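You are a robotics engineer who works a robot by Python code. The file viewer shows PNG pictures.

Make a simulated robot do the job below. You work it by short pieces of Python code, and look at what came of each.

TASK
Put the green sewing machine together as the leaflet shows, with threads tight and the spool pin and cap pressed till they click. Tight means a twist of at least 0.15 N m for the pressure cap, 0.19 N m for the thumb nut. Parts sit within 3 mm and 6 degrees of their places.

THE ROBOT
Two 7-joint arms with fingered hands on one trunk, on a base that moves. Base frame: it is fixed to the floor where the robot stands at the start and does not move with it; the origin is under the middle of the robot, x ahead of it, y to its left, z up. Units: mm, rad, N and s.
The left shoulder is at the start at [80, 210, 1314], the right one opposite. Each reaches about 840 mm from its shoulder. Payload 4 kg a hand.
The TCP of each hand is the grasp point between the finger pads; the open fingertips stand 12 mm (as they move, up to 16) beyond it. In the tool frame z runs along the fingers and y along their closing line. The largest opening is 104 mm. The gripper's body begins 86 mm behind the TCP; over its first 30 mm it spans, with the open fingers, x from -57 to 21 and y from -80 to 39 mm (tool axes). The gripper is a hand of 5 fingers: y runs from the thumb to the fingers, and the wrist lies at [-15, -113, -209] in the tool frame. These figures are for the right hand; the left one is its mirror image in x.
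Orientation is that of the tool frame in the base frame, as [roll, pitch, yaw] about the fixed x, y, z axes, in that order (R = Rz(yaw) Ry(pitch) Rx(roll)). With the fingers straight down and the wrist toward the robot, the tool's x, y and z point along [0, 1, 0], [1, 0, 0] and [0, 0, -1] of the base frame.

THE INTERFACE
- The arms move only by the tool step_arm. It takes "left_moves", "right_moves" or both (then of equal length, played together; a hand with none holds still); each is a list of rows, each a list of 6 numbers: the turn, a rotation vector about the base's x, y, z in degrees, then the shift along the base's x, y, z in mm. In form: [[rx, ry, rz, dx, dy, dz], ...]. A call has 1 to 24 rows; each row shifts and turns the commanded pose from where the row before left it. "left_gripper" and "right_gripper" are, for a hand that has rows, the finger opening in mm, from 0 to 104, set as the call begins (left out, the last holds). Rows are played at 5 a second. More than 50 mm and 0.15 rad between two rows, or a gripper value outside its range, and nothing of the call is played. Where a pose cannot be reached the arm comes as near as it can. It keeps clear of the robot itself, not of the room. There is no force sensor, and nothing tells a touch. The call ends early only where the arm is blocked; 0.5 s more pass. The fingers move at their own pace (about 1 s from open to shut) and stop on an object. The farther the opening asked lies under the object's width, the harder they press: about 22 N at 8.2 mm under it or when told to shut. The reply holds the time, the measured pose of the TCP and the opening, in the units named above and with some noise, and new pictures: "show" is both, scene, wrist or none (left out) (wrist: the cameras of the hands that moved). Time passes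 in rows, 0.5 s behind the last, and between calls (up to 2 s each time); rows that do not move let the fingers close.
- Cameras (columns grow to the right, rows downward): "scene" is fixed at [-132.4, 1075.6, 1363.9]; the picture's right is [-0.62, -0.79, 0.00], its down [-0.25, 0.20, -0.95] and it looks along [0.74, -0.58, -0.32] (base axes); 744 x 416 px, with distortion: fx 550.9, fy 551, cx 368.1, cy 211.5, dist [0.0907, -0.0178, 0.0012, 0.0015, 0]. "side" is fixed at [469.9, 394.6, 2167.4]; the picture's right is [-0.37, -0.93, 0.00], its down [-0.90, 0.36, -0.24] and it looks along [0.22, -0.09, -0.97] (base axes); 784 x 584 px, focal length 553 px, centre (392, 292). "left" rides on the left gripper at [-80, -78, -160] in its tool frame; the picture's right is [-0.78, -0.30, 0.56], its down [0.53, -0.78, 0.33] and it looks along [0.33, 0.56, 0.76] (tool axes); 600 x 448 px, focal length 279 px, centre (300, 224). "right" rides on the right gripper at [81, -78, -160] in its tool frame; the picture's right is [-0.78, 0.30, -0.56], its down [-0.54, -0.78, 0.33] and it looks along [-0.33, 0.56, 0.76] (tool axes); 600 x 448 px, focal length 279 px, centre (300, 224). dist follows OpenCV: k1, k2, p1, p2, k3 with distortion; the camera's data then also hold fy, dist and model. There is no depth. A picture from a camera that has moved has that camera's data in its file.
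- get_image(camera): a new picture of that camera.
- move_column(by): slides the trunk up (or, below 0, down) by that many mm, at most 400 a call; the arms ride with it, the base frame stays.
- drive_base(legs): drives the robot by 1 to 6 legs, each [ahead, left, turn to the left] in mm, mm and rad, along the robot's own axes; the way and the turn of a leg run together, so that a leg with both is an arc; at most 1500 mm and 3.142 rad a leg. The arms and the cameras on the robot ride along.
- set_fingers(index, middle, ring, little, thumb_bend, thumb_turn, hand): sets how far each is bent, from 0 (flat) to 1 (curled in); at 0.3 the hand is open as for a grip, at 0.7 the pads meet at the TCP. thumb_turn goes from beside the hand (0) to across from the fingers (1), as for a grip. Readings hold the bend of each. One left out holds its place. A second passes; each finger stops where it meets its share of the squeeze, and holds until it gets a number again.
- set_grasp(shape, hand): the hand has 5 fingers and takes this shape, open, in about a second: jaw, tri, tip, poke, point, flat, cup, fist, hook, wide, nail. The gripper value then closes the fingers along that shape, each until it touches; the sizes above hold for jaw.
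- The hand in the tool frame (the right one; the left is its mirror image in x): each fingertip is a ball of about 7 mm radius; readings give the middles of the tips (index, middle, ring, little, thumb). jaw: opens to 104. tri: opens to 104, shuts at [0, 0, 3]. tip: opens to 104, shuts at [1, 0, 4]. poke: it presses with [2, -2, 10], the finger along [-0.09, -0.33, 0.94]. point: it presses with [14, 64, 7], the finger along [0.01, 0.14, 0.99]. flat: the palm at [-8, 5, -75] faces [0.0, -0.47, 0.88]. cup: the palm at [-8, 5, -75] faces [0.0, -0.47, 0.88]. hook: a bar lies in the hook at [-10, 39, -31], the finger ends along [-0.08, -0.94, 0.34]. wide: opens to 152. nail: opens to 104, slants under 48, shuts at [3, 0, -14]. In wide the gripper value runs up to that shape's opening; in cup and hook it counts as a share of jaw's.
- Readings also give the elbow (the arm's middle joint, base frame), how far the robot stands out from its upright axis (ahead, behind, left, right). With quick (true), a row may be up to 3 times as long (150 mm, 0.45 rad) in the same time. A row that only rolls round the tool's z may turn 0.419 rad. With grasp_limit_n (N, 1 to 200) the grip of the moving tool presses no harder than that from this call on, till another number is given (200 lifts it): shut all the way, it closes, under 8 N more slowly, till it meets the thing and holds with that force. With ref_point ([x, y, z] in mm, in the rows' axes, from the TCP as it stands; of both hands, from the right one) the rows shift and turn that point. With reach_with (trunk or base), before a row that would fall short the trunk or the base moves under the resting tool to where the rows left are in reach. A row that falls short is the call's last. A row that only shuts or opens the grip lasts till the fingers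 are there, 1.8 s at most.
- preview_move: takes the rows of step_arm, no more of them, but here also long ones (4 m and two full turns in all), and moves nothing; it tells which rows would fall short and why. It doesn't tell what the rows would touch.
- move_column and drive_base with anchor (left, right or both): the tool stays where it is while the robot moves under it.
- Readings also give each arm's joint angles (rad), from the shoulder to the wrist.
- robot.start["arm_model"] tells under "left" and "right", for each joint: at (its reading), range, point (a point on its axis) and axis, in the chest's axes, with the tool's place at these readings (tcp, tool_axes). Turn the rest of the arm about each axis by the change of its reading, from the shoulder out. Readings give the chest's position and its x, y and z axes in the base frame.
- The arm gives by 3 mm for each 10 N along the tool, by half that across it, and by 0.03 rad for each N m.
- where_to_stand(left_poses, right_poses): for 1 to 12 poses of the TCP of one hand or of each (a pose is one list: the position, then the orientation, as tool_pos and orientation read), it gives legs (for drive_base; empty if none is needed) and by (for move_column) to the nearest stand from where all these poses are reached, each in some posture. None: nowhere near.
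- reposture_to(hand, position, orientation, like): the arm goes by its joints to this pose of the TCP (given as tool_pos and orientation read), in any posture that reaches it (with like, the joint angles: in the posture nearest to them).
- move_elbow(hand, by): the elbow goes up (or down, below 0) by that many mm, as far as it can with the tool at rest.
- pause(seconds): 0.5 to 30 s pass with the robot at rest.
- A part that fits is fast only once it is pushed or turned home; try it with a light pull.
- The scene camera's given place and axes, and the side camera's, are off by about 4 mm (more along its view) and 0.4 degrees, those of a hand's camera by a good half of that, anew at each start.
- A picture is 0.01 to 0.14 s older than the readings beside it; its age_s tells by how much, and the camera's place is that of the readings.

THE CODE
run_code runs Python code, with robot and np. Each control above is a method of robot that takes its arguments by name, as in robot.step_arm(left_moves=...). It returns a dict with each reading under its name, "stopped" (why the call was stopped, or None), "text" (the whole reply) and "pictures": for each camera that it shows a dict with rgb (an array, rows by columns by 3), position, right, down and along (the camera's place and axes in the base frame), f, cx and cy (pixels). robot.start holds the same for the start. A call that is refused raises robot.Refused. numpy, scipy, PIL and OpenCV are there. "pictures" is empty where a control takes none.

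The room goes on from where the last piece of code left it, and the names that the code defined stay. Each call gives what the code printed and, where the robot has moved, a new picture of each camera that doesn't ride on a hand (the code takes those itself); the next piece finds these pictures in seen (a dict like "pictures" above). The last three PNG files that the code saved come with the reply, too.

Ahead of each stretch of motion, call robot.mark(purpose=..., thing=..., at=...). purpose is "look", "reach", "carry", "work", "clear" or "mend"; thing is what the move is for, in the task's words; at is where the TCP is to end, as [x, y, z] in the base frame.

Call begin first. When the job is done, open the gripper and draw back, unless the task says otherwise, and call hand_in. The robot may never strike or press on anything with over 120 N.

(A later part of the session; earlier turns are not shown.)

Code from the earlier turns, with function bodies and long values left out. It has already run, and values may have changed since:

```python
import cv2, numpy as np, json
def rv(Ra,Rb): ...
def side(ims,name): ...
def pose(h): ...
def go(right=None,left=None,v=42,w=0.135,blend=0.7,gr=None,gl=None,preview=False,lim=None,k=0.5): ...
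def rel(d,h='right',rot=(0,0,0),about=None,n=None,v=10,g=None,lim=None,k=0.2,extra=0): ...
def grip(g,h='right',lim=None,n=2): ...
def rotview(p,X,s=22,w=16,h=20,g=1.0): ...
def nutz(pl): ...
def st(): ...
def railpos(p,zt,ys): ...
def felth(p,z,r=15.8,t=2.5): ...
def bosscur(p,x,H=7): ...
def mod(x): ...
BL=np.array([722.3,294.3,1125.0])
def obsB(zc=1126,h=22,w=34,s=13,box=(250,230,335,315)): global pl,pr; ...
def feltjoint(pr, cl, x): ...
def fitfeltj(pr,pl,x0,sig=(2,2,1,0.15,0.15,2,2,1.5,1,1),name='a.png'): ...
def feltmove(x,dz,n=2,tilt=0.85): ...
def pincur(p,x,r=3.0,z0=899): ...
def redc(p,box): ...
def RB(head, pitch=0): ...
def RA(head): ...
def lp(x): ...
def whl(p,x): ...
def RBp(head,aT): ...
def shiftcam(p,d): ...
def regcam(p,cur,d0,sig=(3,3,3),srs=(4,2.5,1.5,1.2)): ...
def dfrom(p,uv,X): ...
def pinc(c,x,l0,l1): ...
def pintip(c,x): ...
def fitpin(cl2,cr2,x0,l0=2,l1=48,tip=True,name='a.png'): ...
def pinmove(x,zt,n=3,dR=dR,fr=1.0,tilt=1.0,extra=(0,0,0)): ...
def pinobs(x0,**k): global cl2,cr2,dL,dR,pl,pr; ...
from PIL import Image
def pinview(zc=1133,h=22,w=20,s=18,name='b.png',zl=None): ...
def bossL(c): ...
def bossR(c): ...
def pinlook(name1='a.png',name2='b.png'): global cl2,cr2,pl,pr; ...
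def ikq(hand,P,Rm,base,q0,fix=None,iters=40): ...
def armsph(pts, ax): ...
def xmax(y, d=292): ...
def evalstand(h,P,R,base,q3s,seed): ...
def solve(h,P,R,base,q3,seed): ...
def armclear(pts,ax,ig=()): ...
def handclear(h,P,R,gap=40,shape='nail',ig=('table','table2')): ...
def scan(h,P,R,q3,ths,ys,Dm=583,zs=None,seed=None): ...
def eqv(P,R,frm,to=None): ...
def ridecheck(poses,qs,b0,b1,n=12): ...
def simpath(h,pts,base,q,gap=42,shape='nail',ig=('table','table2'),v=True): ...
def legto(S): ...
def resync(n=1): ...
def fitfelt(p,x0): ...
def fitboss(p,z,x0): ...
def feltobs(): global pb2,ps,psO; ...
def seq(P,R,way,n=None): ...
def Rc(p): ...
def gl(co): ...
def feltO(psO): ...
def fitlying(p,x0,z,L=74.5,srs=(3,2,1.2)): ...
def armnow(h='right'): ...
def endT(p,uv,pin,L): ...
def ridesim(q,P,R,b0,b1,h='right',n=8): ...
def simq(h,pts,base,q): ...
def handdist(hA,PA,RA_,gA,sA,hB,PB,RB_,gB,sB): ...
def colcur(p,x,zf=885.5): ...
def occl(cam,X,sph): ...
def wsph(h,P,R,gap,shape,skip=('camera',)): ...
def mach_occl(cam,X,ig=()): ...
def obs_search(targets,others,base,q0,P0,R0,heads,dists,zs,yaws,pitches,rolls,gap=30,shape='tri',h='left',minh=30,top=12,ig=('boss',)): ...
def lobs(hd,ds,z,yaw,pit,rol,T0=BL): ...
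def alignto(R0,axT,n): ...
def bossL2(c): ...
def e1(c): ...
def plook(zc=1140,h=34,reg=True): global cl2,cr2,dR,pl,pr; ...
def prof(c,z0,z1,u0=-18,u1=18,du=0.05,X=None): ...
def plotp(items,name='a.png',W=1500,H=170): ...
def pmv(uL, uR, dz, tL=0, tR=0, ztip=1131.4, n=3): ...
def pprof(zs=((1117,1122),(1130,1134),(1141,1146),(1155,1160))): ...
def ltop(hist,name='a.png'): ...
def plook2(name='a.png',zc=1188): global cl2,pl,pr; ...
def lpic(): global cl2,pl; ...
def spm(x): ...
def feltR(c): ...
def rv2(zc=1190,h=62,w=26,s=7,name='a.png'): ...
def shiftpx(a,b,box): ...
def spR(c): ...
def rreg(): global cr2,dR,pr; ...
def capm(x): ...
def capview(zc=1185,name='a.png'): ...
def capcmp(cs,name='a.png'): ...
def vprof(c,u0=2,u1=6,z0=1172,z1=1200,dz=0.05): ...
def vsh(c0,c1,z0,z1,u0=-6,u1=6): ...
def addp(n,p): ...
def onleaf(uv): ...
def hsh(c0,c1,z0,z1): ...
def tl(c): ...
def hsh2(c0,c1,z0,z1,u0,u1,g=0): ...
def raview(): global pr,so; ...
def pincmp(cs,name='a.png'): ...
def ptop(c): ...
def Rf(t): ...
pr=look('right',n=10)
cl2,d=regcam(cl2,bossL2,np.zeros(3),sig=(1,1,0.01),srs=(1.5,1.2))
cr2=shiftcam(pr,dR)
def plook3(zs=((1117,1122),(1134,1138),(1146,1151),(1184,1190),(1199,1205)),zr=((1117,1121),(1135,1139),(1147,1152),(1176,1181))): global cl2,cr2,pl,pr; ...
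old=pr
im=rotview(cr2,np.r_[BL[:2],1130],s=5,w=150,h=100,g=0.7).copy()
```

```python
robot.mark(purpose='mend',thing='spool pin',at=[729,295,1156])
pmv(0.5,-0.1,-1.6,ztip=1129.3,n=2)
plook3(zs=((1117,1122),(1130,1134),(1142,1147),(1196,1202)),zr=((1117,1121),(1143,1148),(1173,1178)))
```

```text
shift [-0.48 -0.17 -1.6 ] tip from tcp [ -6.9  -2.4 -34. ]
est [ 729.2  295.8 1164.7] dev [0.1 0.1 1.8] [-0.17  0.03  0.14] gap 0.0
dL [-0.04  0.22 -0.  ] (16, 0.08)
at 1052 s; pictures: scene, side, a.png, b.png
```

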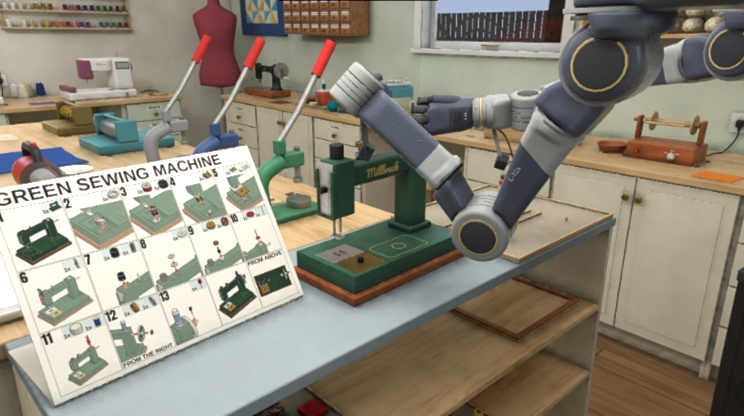

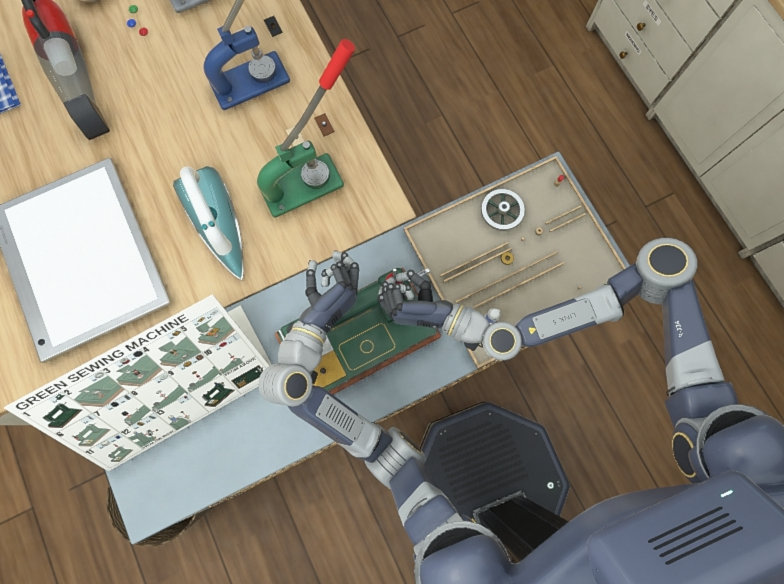

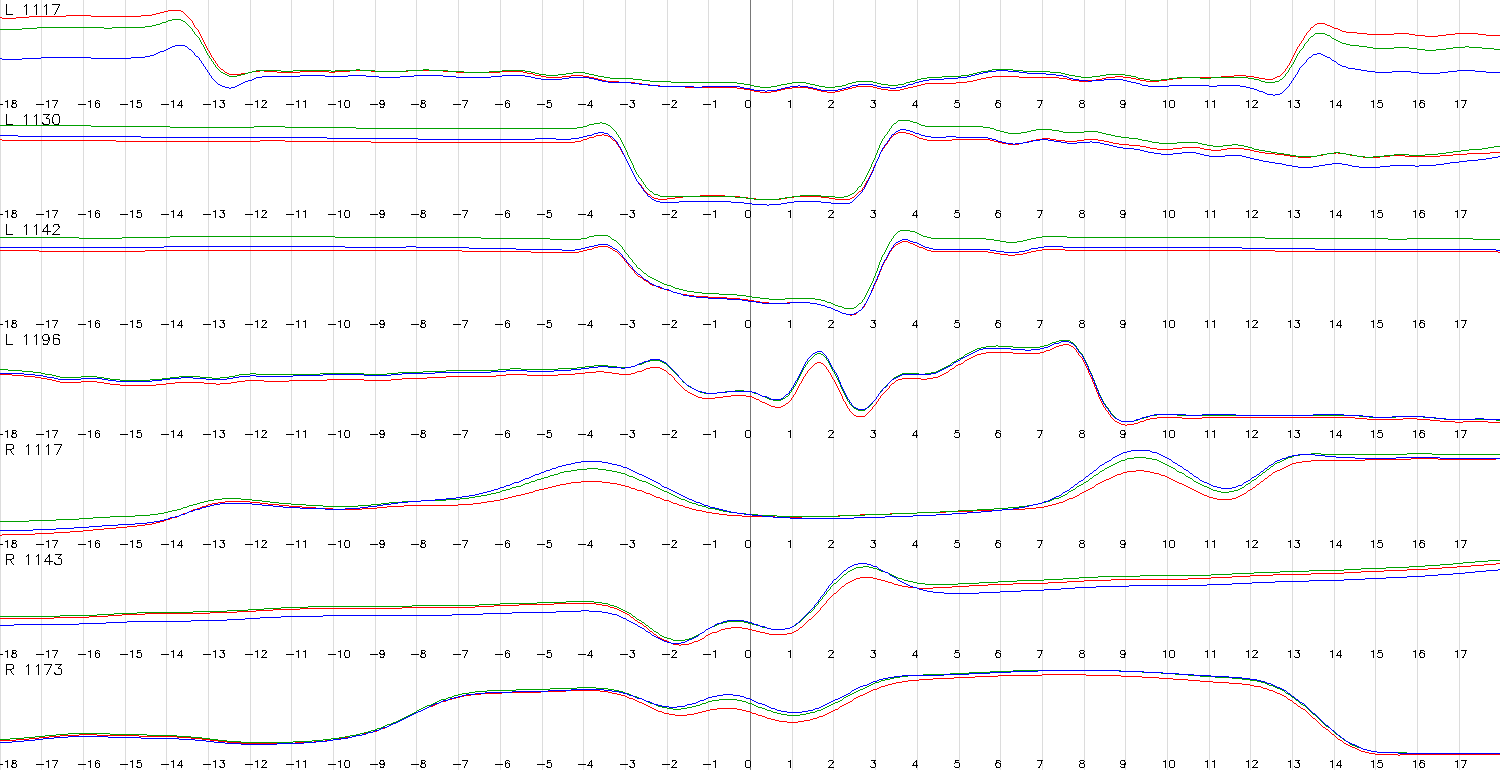

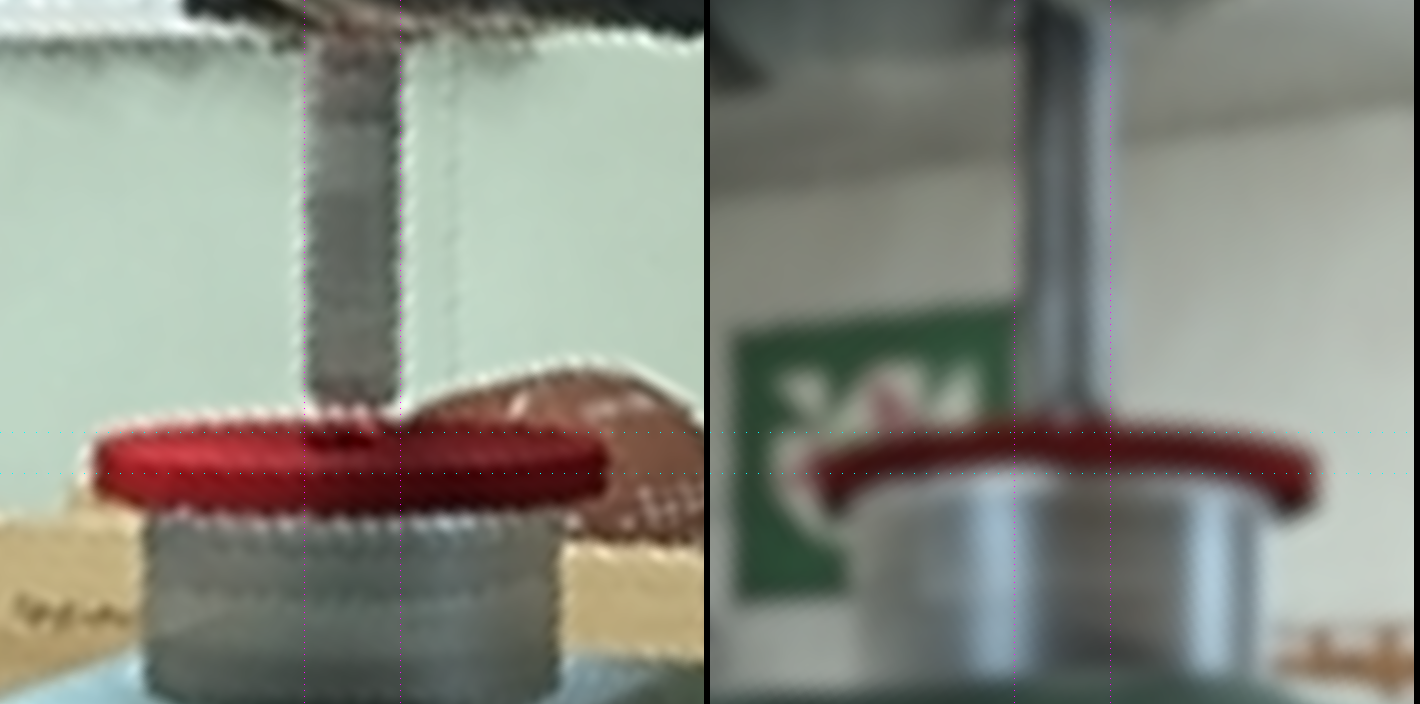

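```python
H=[cl2]
pmv(-0.1,-0.25,-3,ztip=1128.6,n=2)
plook3(zs=((1117,1122),(1130,1134),(1140,1145),(1194,1200)),zr=((1117,1121),(1140,1145),(1170,1175)))
H.append(cl2); 
def ltop2(hist,name='c.png',zc=1195):
    ims=[]
    for c in hist[-4:]:
        im=rotview(c,np.r_[BL[:2],zc],s=14,w=13,h=16).copy()
        for z in (1210,1205,1200,1195,1190,1185):
            r=int((zc+1.3*16-z)*14)
            if 0<=r<im.shape[0]: im[r,::8]=(0,255,255)
        for xx in (13*14-42,13*14+42): im[::6,xx]=(255,0,255)
        ims.append(im)
    side(ims,name)
ltop2(H); st()
```

```text
shift [-0.03  0.27 -3.  ] tip from tcp [ -6.4  -2.3 -33.1]
est [ 729.1  296.1 1161.7] dev [-0.2  1.2  1.9] [-0.17  0.03  0.13] gap 0.0
dL [-0.04  0.07  0.  ] (16, 0.09)
dev [-0.2  1.2  1.9] rdev [-0.17  0.03  0.13] gap 0.0 [[4.1, 5.3, -13.6], [-8.0, -2.8, -56.4], [4.0, -11.5, -14.5]]
at 1053 s; pictures: scene, side, a.png, b.png, c.png
```

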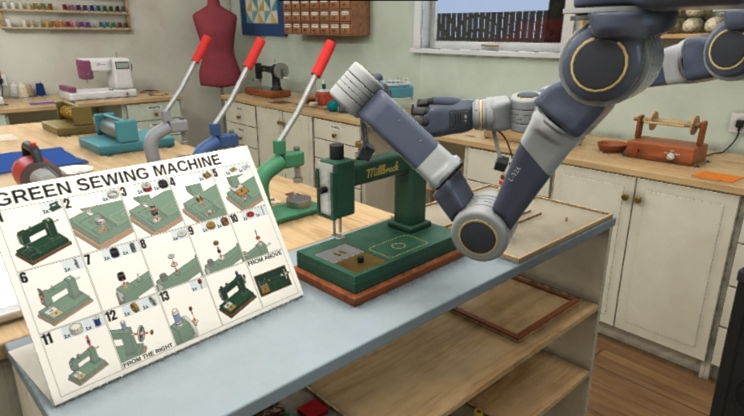

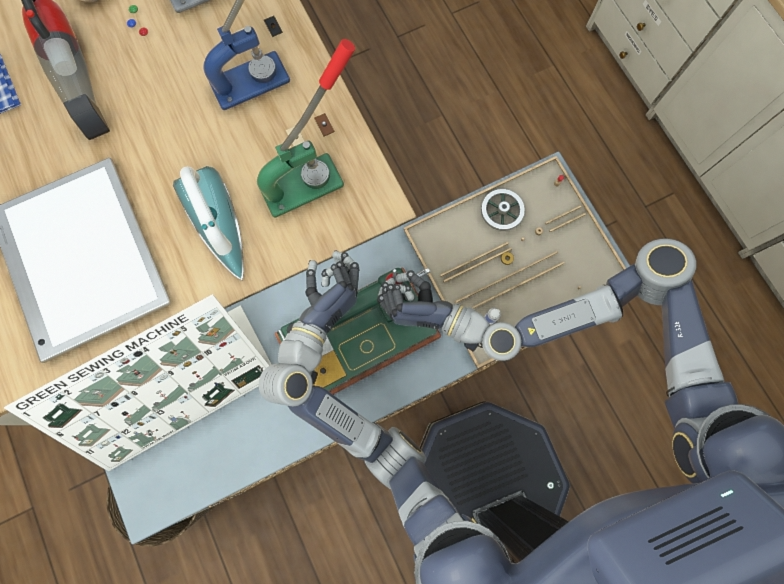

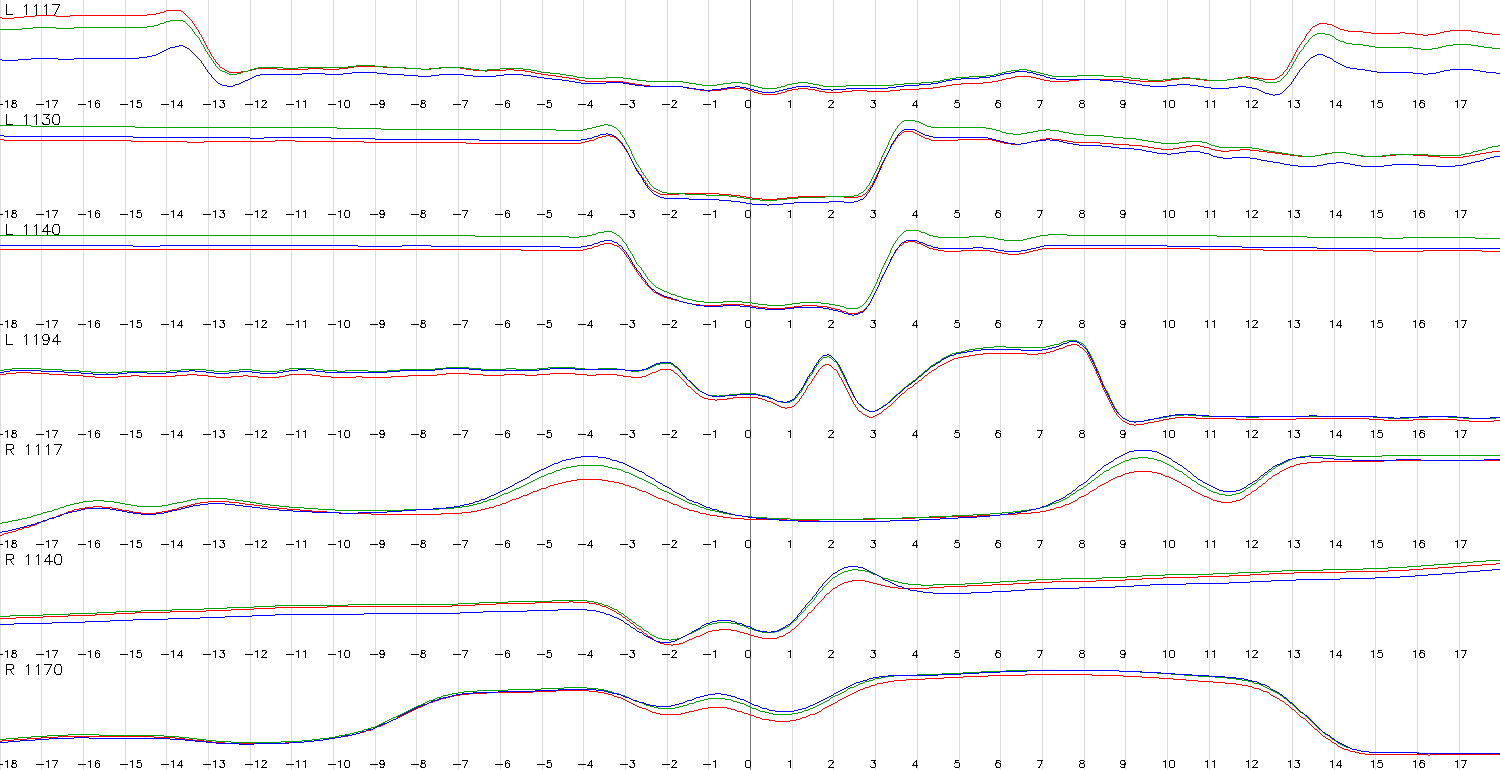

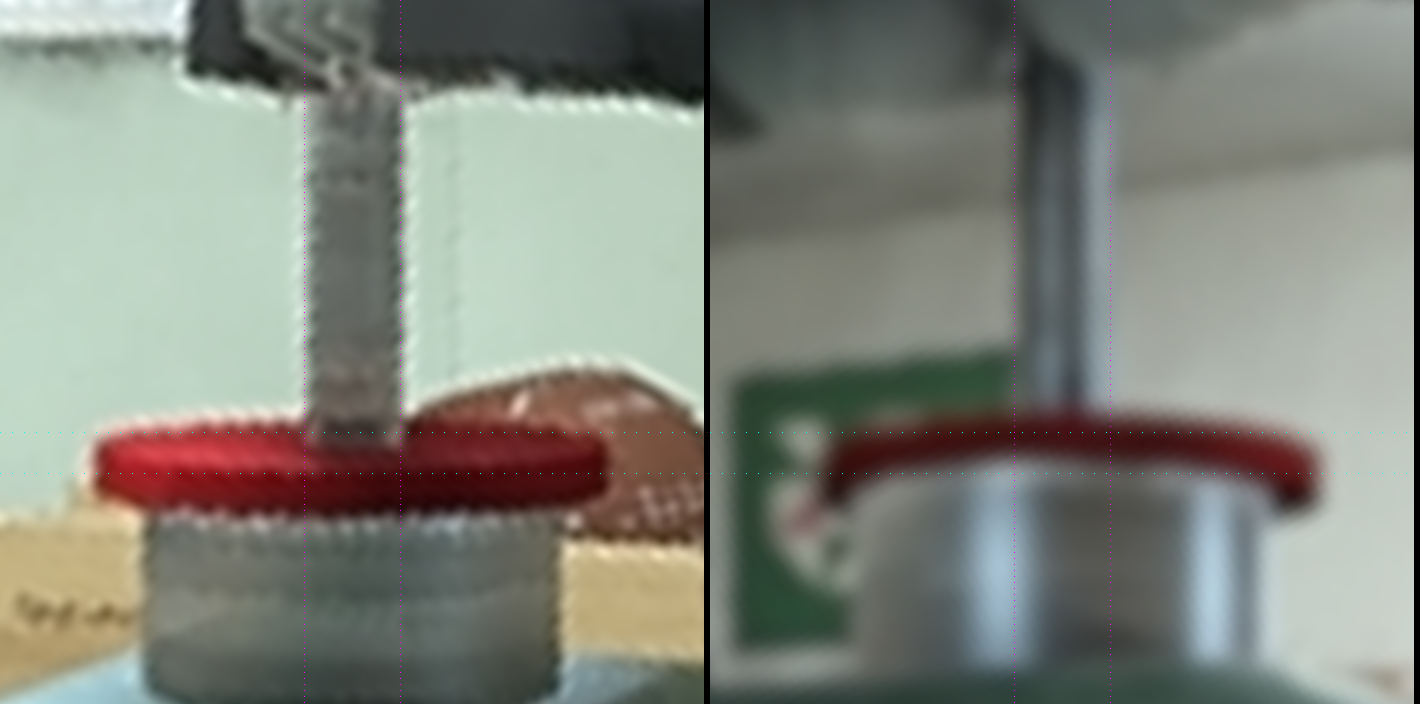

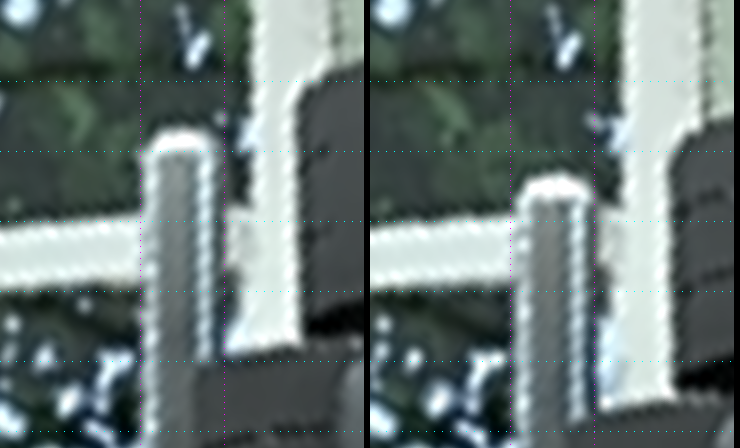

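```python
pmv(-0.25,0.0,-2.5,ztip=1125.5,n=2)
plook3(zs=((1117,1122),(1130,1134),(1138,1143),(1192,1198)),zr=((1117,1121),(1138,1143),(1167,1172)))
H.append(cl2); ltop2(H); st()
```

```text
shift [ 0.22  0.13 -2.5 ] tip from tcp [ -6.4  -2.5 -33.2]
est [ 729.3  296.2 1159.2] dev [-0.7 -0.5  0.5] [-0.19  0.09  0.12] gap 0.0
dL [-0.09  0.24 -0.  ] (16, 0.08)
dev [-0.7 -0.5  0.5] rdev [-0.19  0.09  0.12] gap 0.0 [[4.1, 5.3, -13.6], [-8.0, -2.8, -56.4], [4.0, -11.5, -14.5]]
at 1054 s; pictures: scene, side, a.png, b.png, c.png
```

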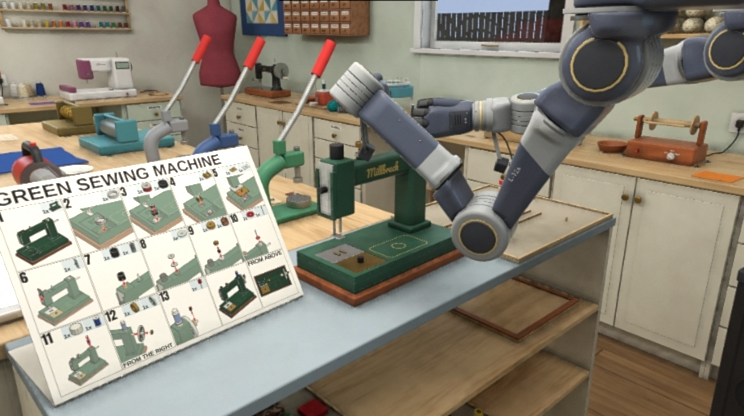

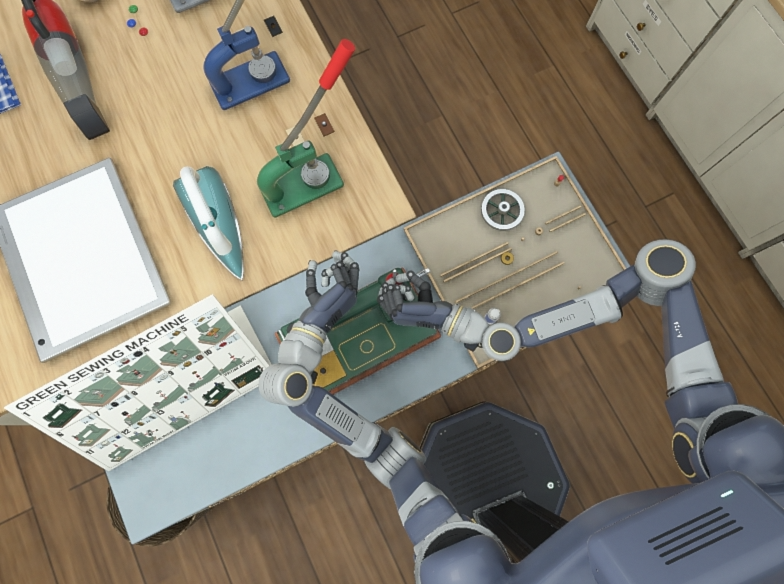

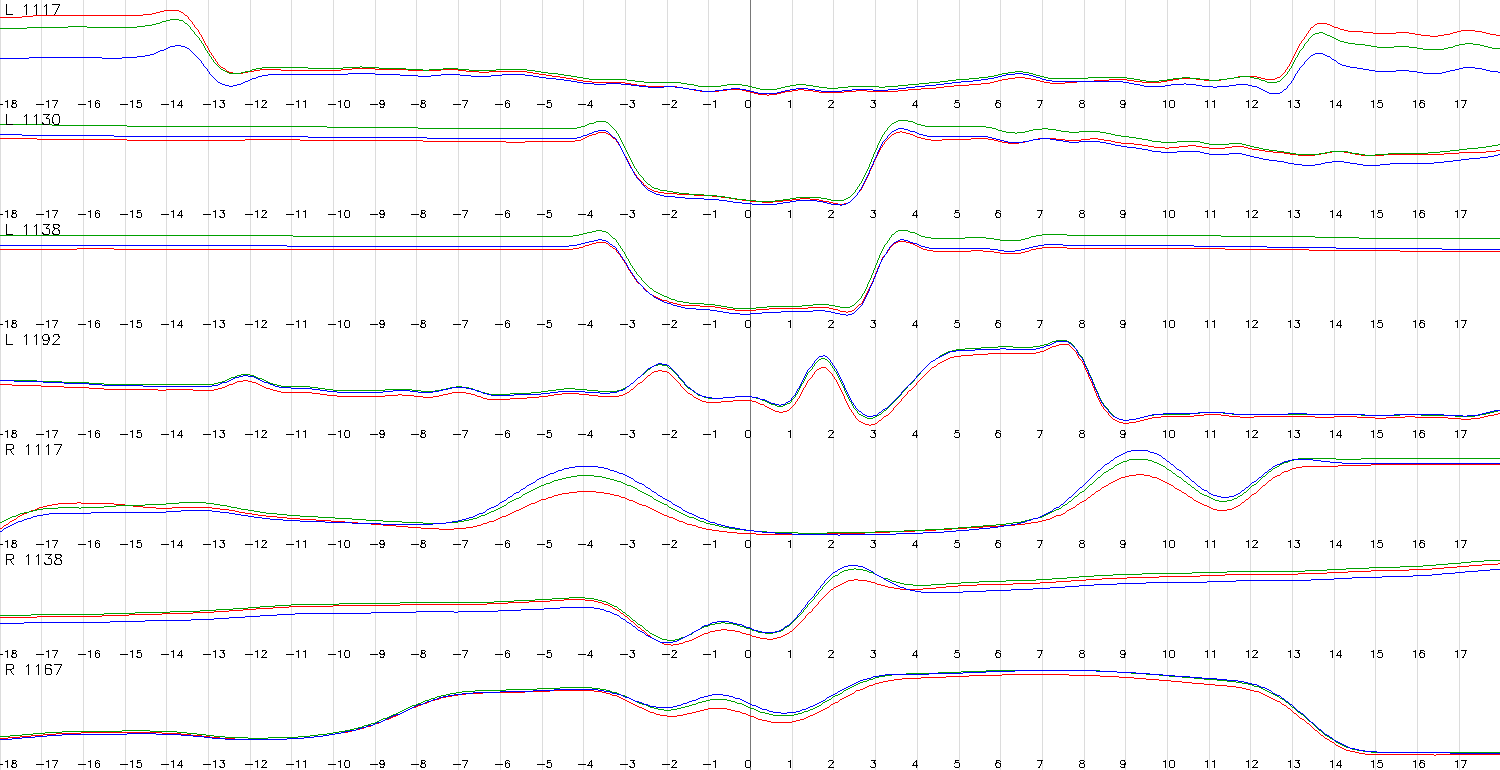

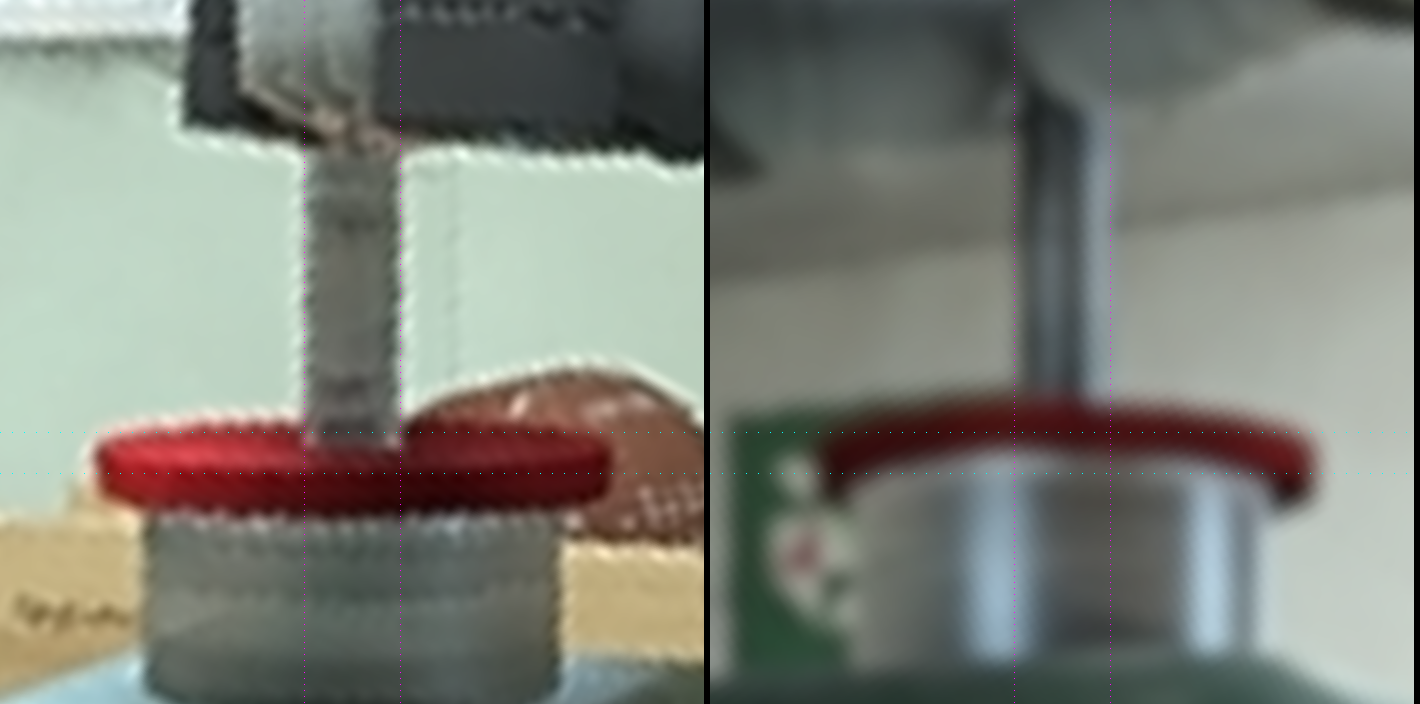

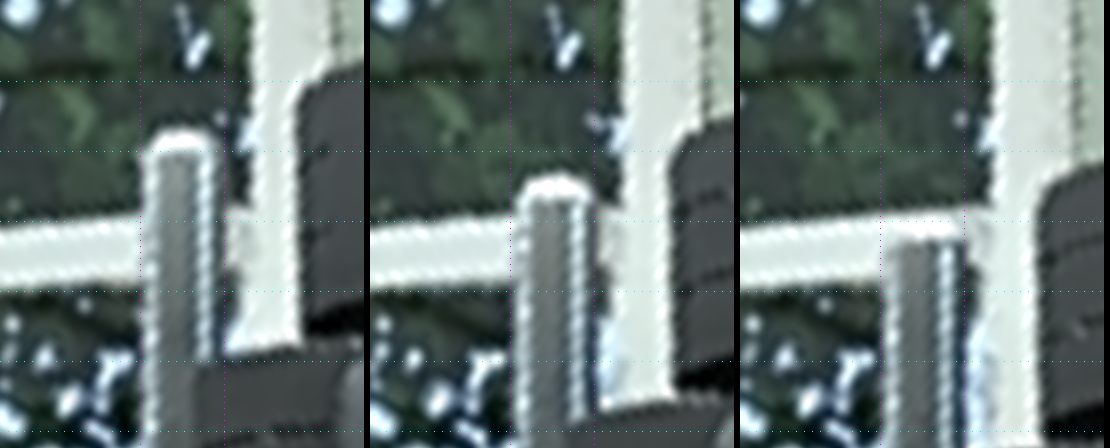

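```python
pmv(0,0.0,-4,ztip=1122.3,n=2)
H.append(lpic()); ltop2(H,'a.png'); st()
```

```text
shift [-0. -0. -4.] tip from tcp [ -6.6  -2.7 -33.9]
est [ 729.3  296.2 1155.2] dev [-0.6 -0.2  2.1] [-0.2   0.05  0.12] gap 0.0
dev [-0.6 -0.3  2.1] rdev [-0.2   0.05  0.12] gap 0.0 [[4.1, 5.3, -13.6], [-8.0, -2.8, -56.4], [4.0, -11.5, -14.5]]
at 1054 s; pictures: scene, side, a.png
```

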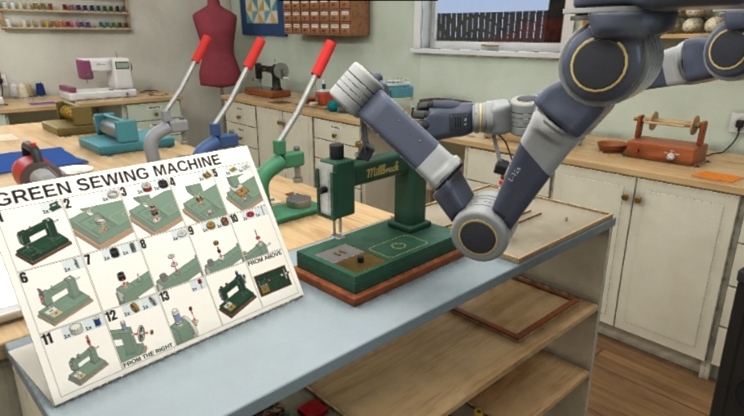

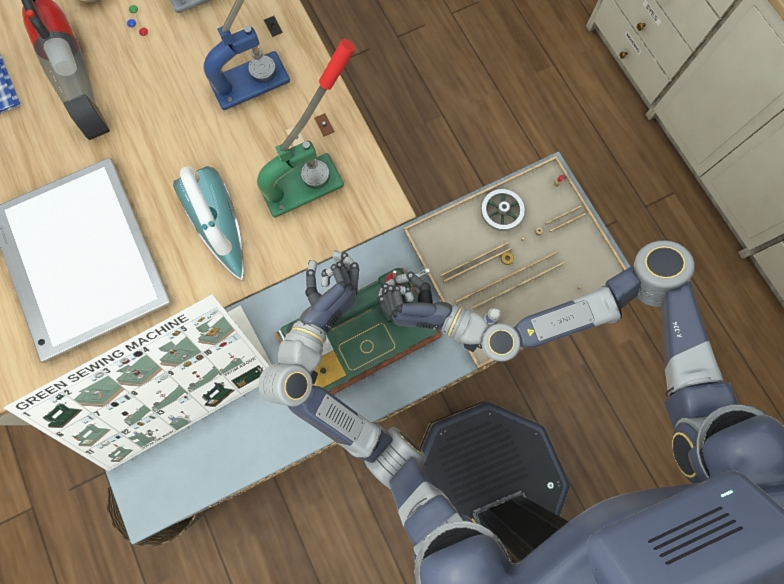

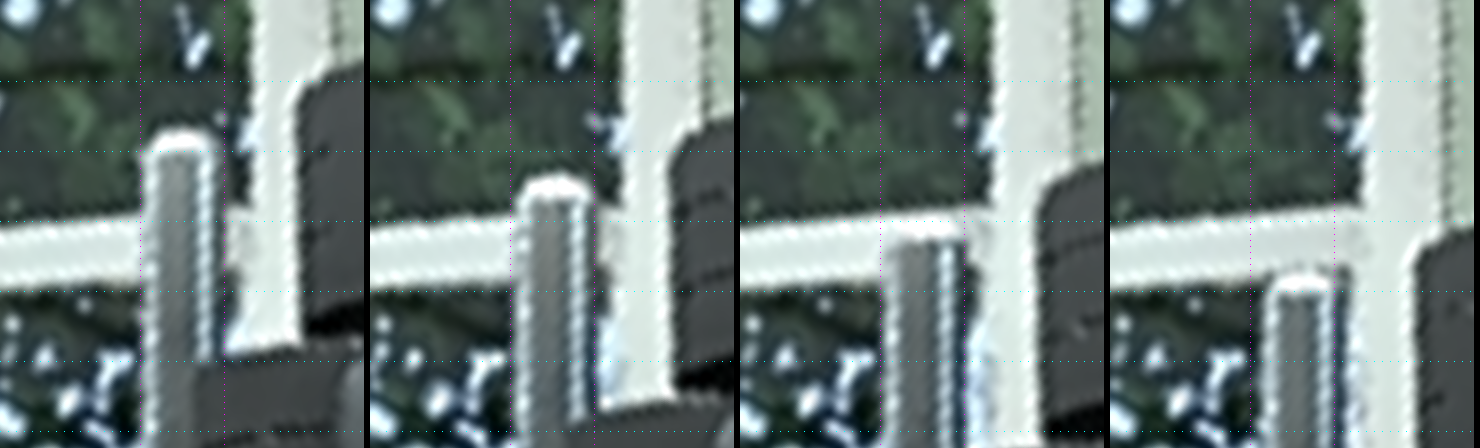

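```python
grip(18)
H.append(lpic()); ltop2(H,'a.png'); st()
cRest=cl2
pinview(zc=1150,h=40,w=30,s=9,name='b.png')
```

```text
gap 17.6 tips [3.4, 16.5, -14.2] [3.4, -16.8, -15.3] dev [-0.6 -0.3  2.3]
dev [-0.6 -0.3  2.3] rdev [-0.21  0.06  0.12] gap 17.6 [[3.4, 16.5, -14.2], [-7.3, -3.6, -47.0], [3.4, -16.8, -15.3]]
at 1056 s; pictures: scene, side, a.png, b.png
```

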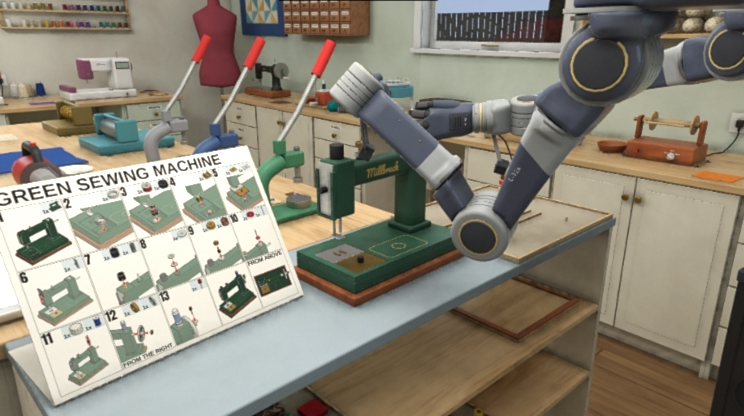

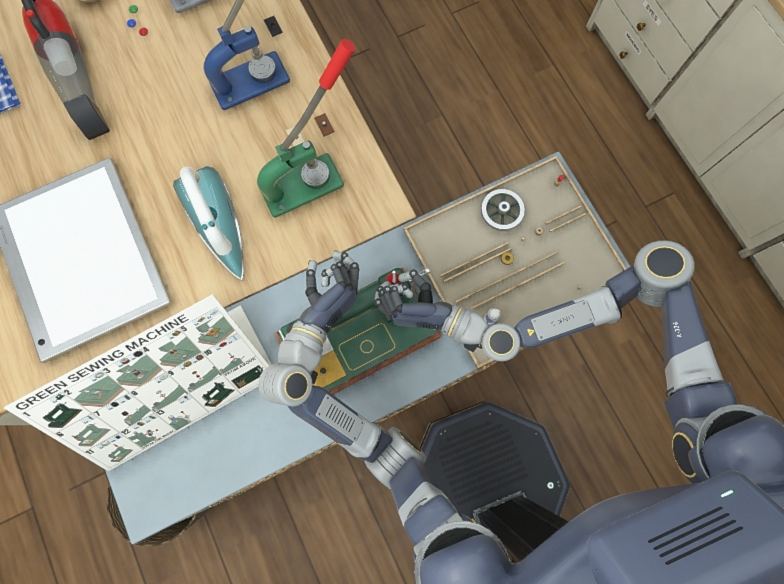

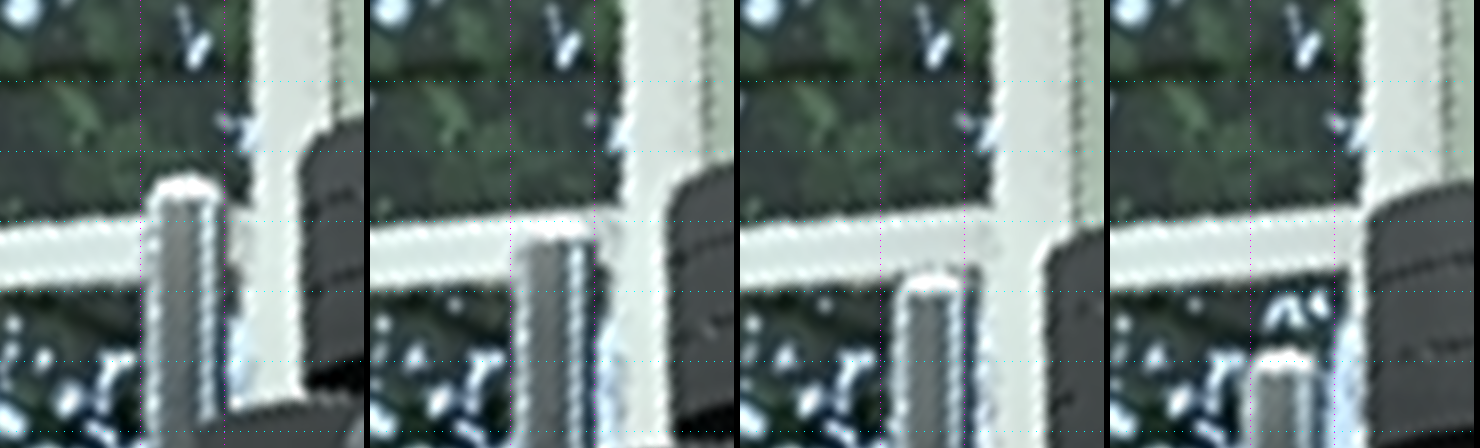

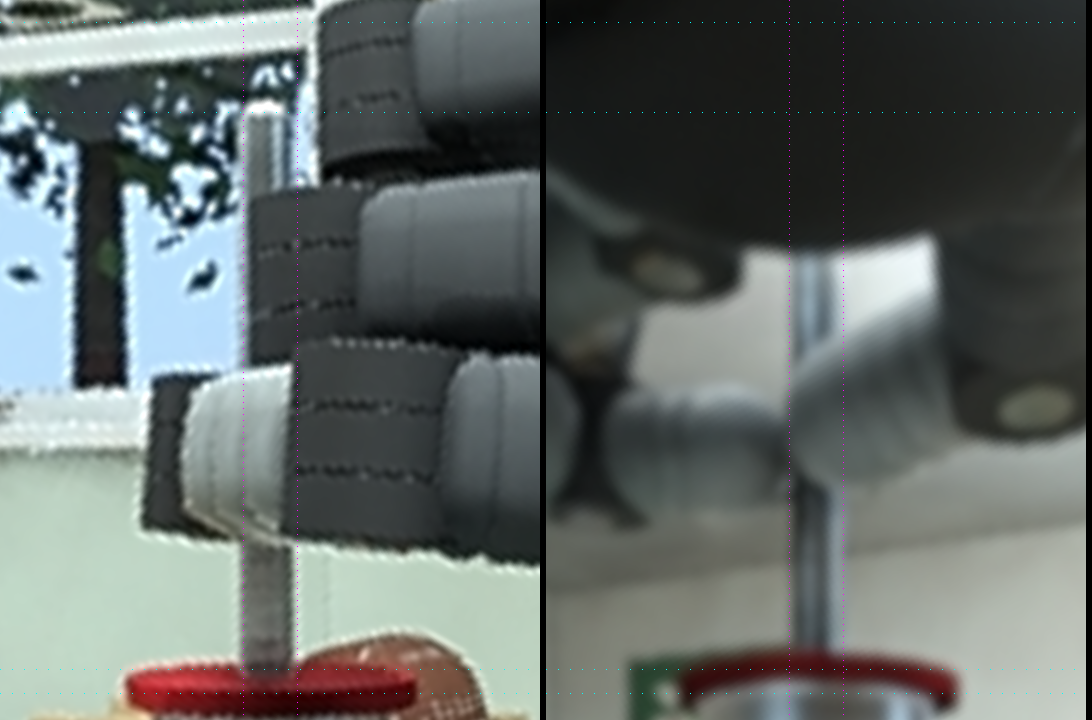

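```python
P0,R0=pose('right'); print(R0.round(3))
pinT=np.array([0,-1.5,-6.8]); tgt=np.array([0,22.7,-12.9])
sh=-R0@(tgt-pinT); sh[2]=0; print(sh)
Pp=np.r_[(P0+sh)[:2],1206]
robot.mark(purpose='mend',thing='spool pin',at=[float(x) for x in Pp])
go(right=[(np.r_[P0[:2],1207],R0),(np.r_[(P0+sh*0.5)[:2],1212],R0),(Pp,R0)],v=14,blend=0.4)
plook2('a.png',zc=1192); st()
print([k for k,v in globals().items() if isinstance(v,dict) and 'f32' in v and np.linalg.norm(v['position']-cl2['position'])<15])
```

```text
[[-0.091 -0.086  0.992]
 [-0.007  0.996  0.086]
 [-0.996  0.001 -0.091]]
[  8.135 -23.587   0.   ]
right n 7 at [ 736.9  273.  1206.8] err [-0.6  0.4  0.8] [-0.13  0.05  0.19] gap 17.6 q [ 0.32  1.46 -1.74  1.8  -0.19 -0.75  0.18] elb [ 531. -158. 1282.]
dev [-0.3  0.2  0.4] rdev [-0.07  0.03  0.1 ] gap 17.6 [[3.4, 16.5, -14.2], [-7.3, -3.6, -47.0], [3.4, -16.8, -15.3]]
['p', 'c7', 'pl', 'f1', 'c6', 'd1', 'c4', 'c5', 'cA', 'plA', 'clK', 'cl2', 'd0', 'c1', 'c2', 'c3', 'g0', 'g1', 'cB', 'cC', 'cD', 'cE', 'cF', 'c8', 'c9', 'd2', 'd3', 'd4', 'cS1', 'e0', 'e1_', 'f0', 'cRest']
at 1058 s; pictures: scene, side, a.png
```

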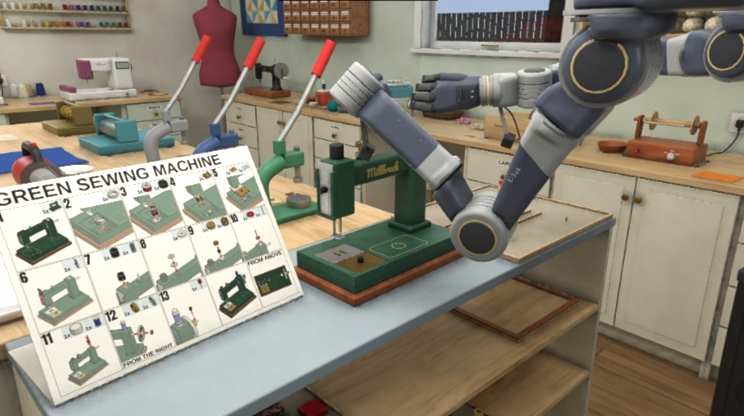

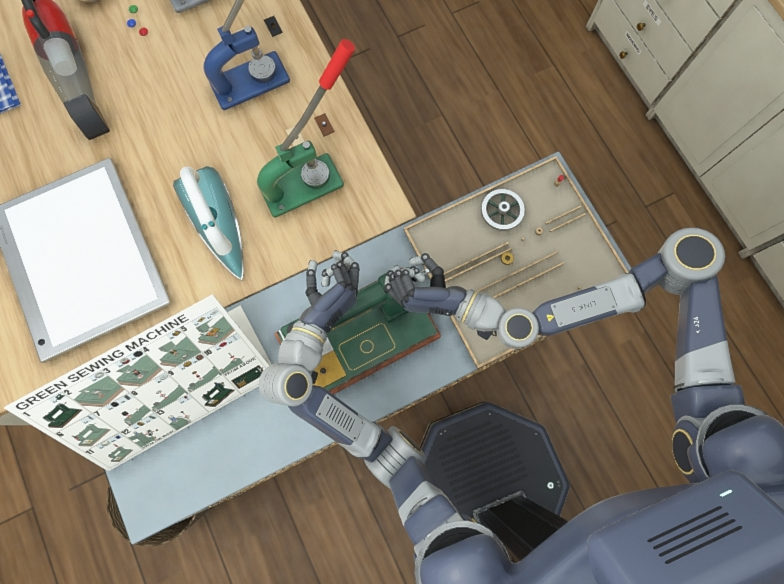

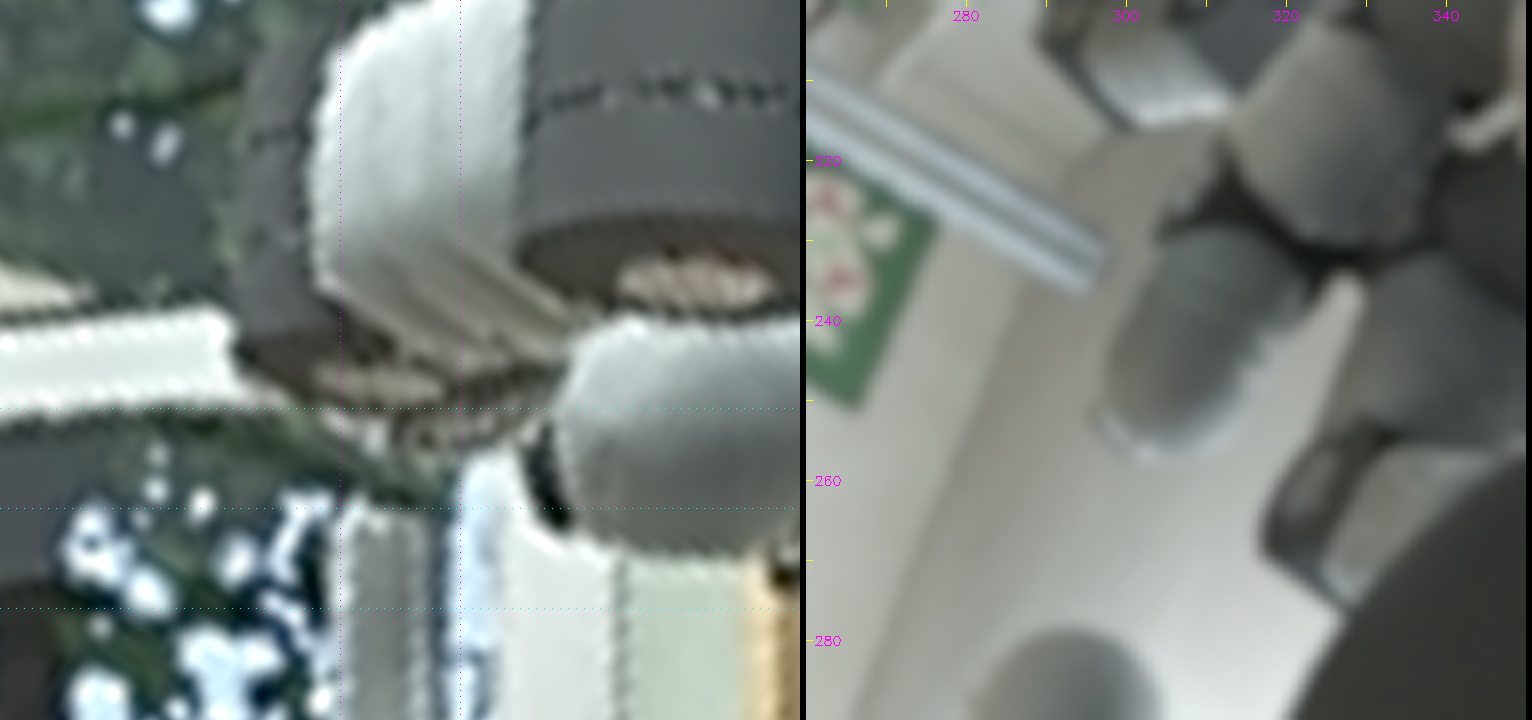

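```python
c_before=cl2
robot.mark(purpose='work',thing='spool pin',at=[737.5,272.6,1193])
rel([0,0,-7],n=2,k=0); plook2('a.png',zc=1192); c_1=cl2
rel([0,0,-5.5],n=3,k=0,extra=1); plook2('b.png',zc=1192); c_2=cl2; st()
```

```text
est [ 737.2  272.8 1199.4] dev [-1.   0.4  1.9] [-0.02 -0.03  0.09] gap 17.6
est [ 737.2  272.8 1193.9] dev [-1.6  0.3  4.5] [ 0.38 -0.06  0.07] gap 17.9
dev [-1.6  0.3  4.5] rdev [ 0.38 -0.06  0.07] gap 17.9 [[3.2, 15.0, -12.6], [-7.3, -3.6, -47.0], [3.4, -16.8, -15.3]]
at 1060 s; pictures: scene, side, a.png, b.png
```

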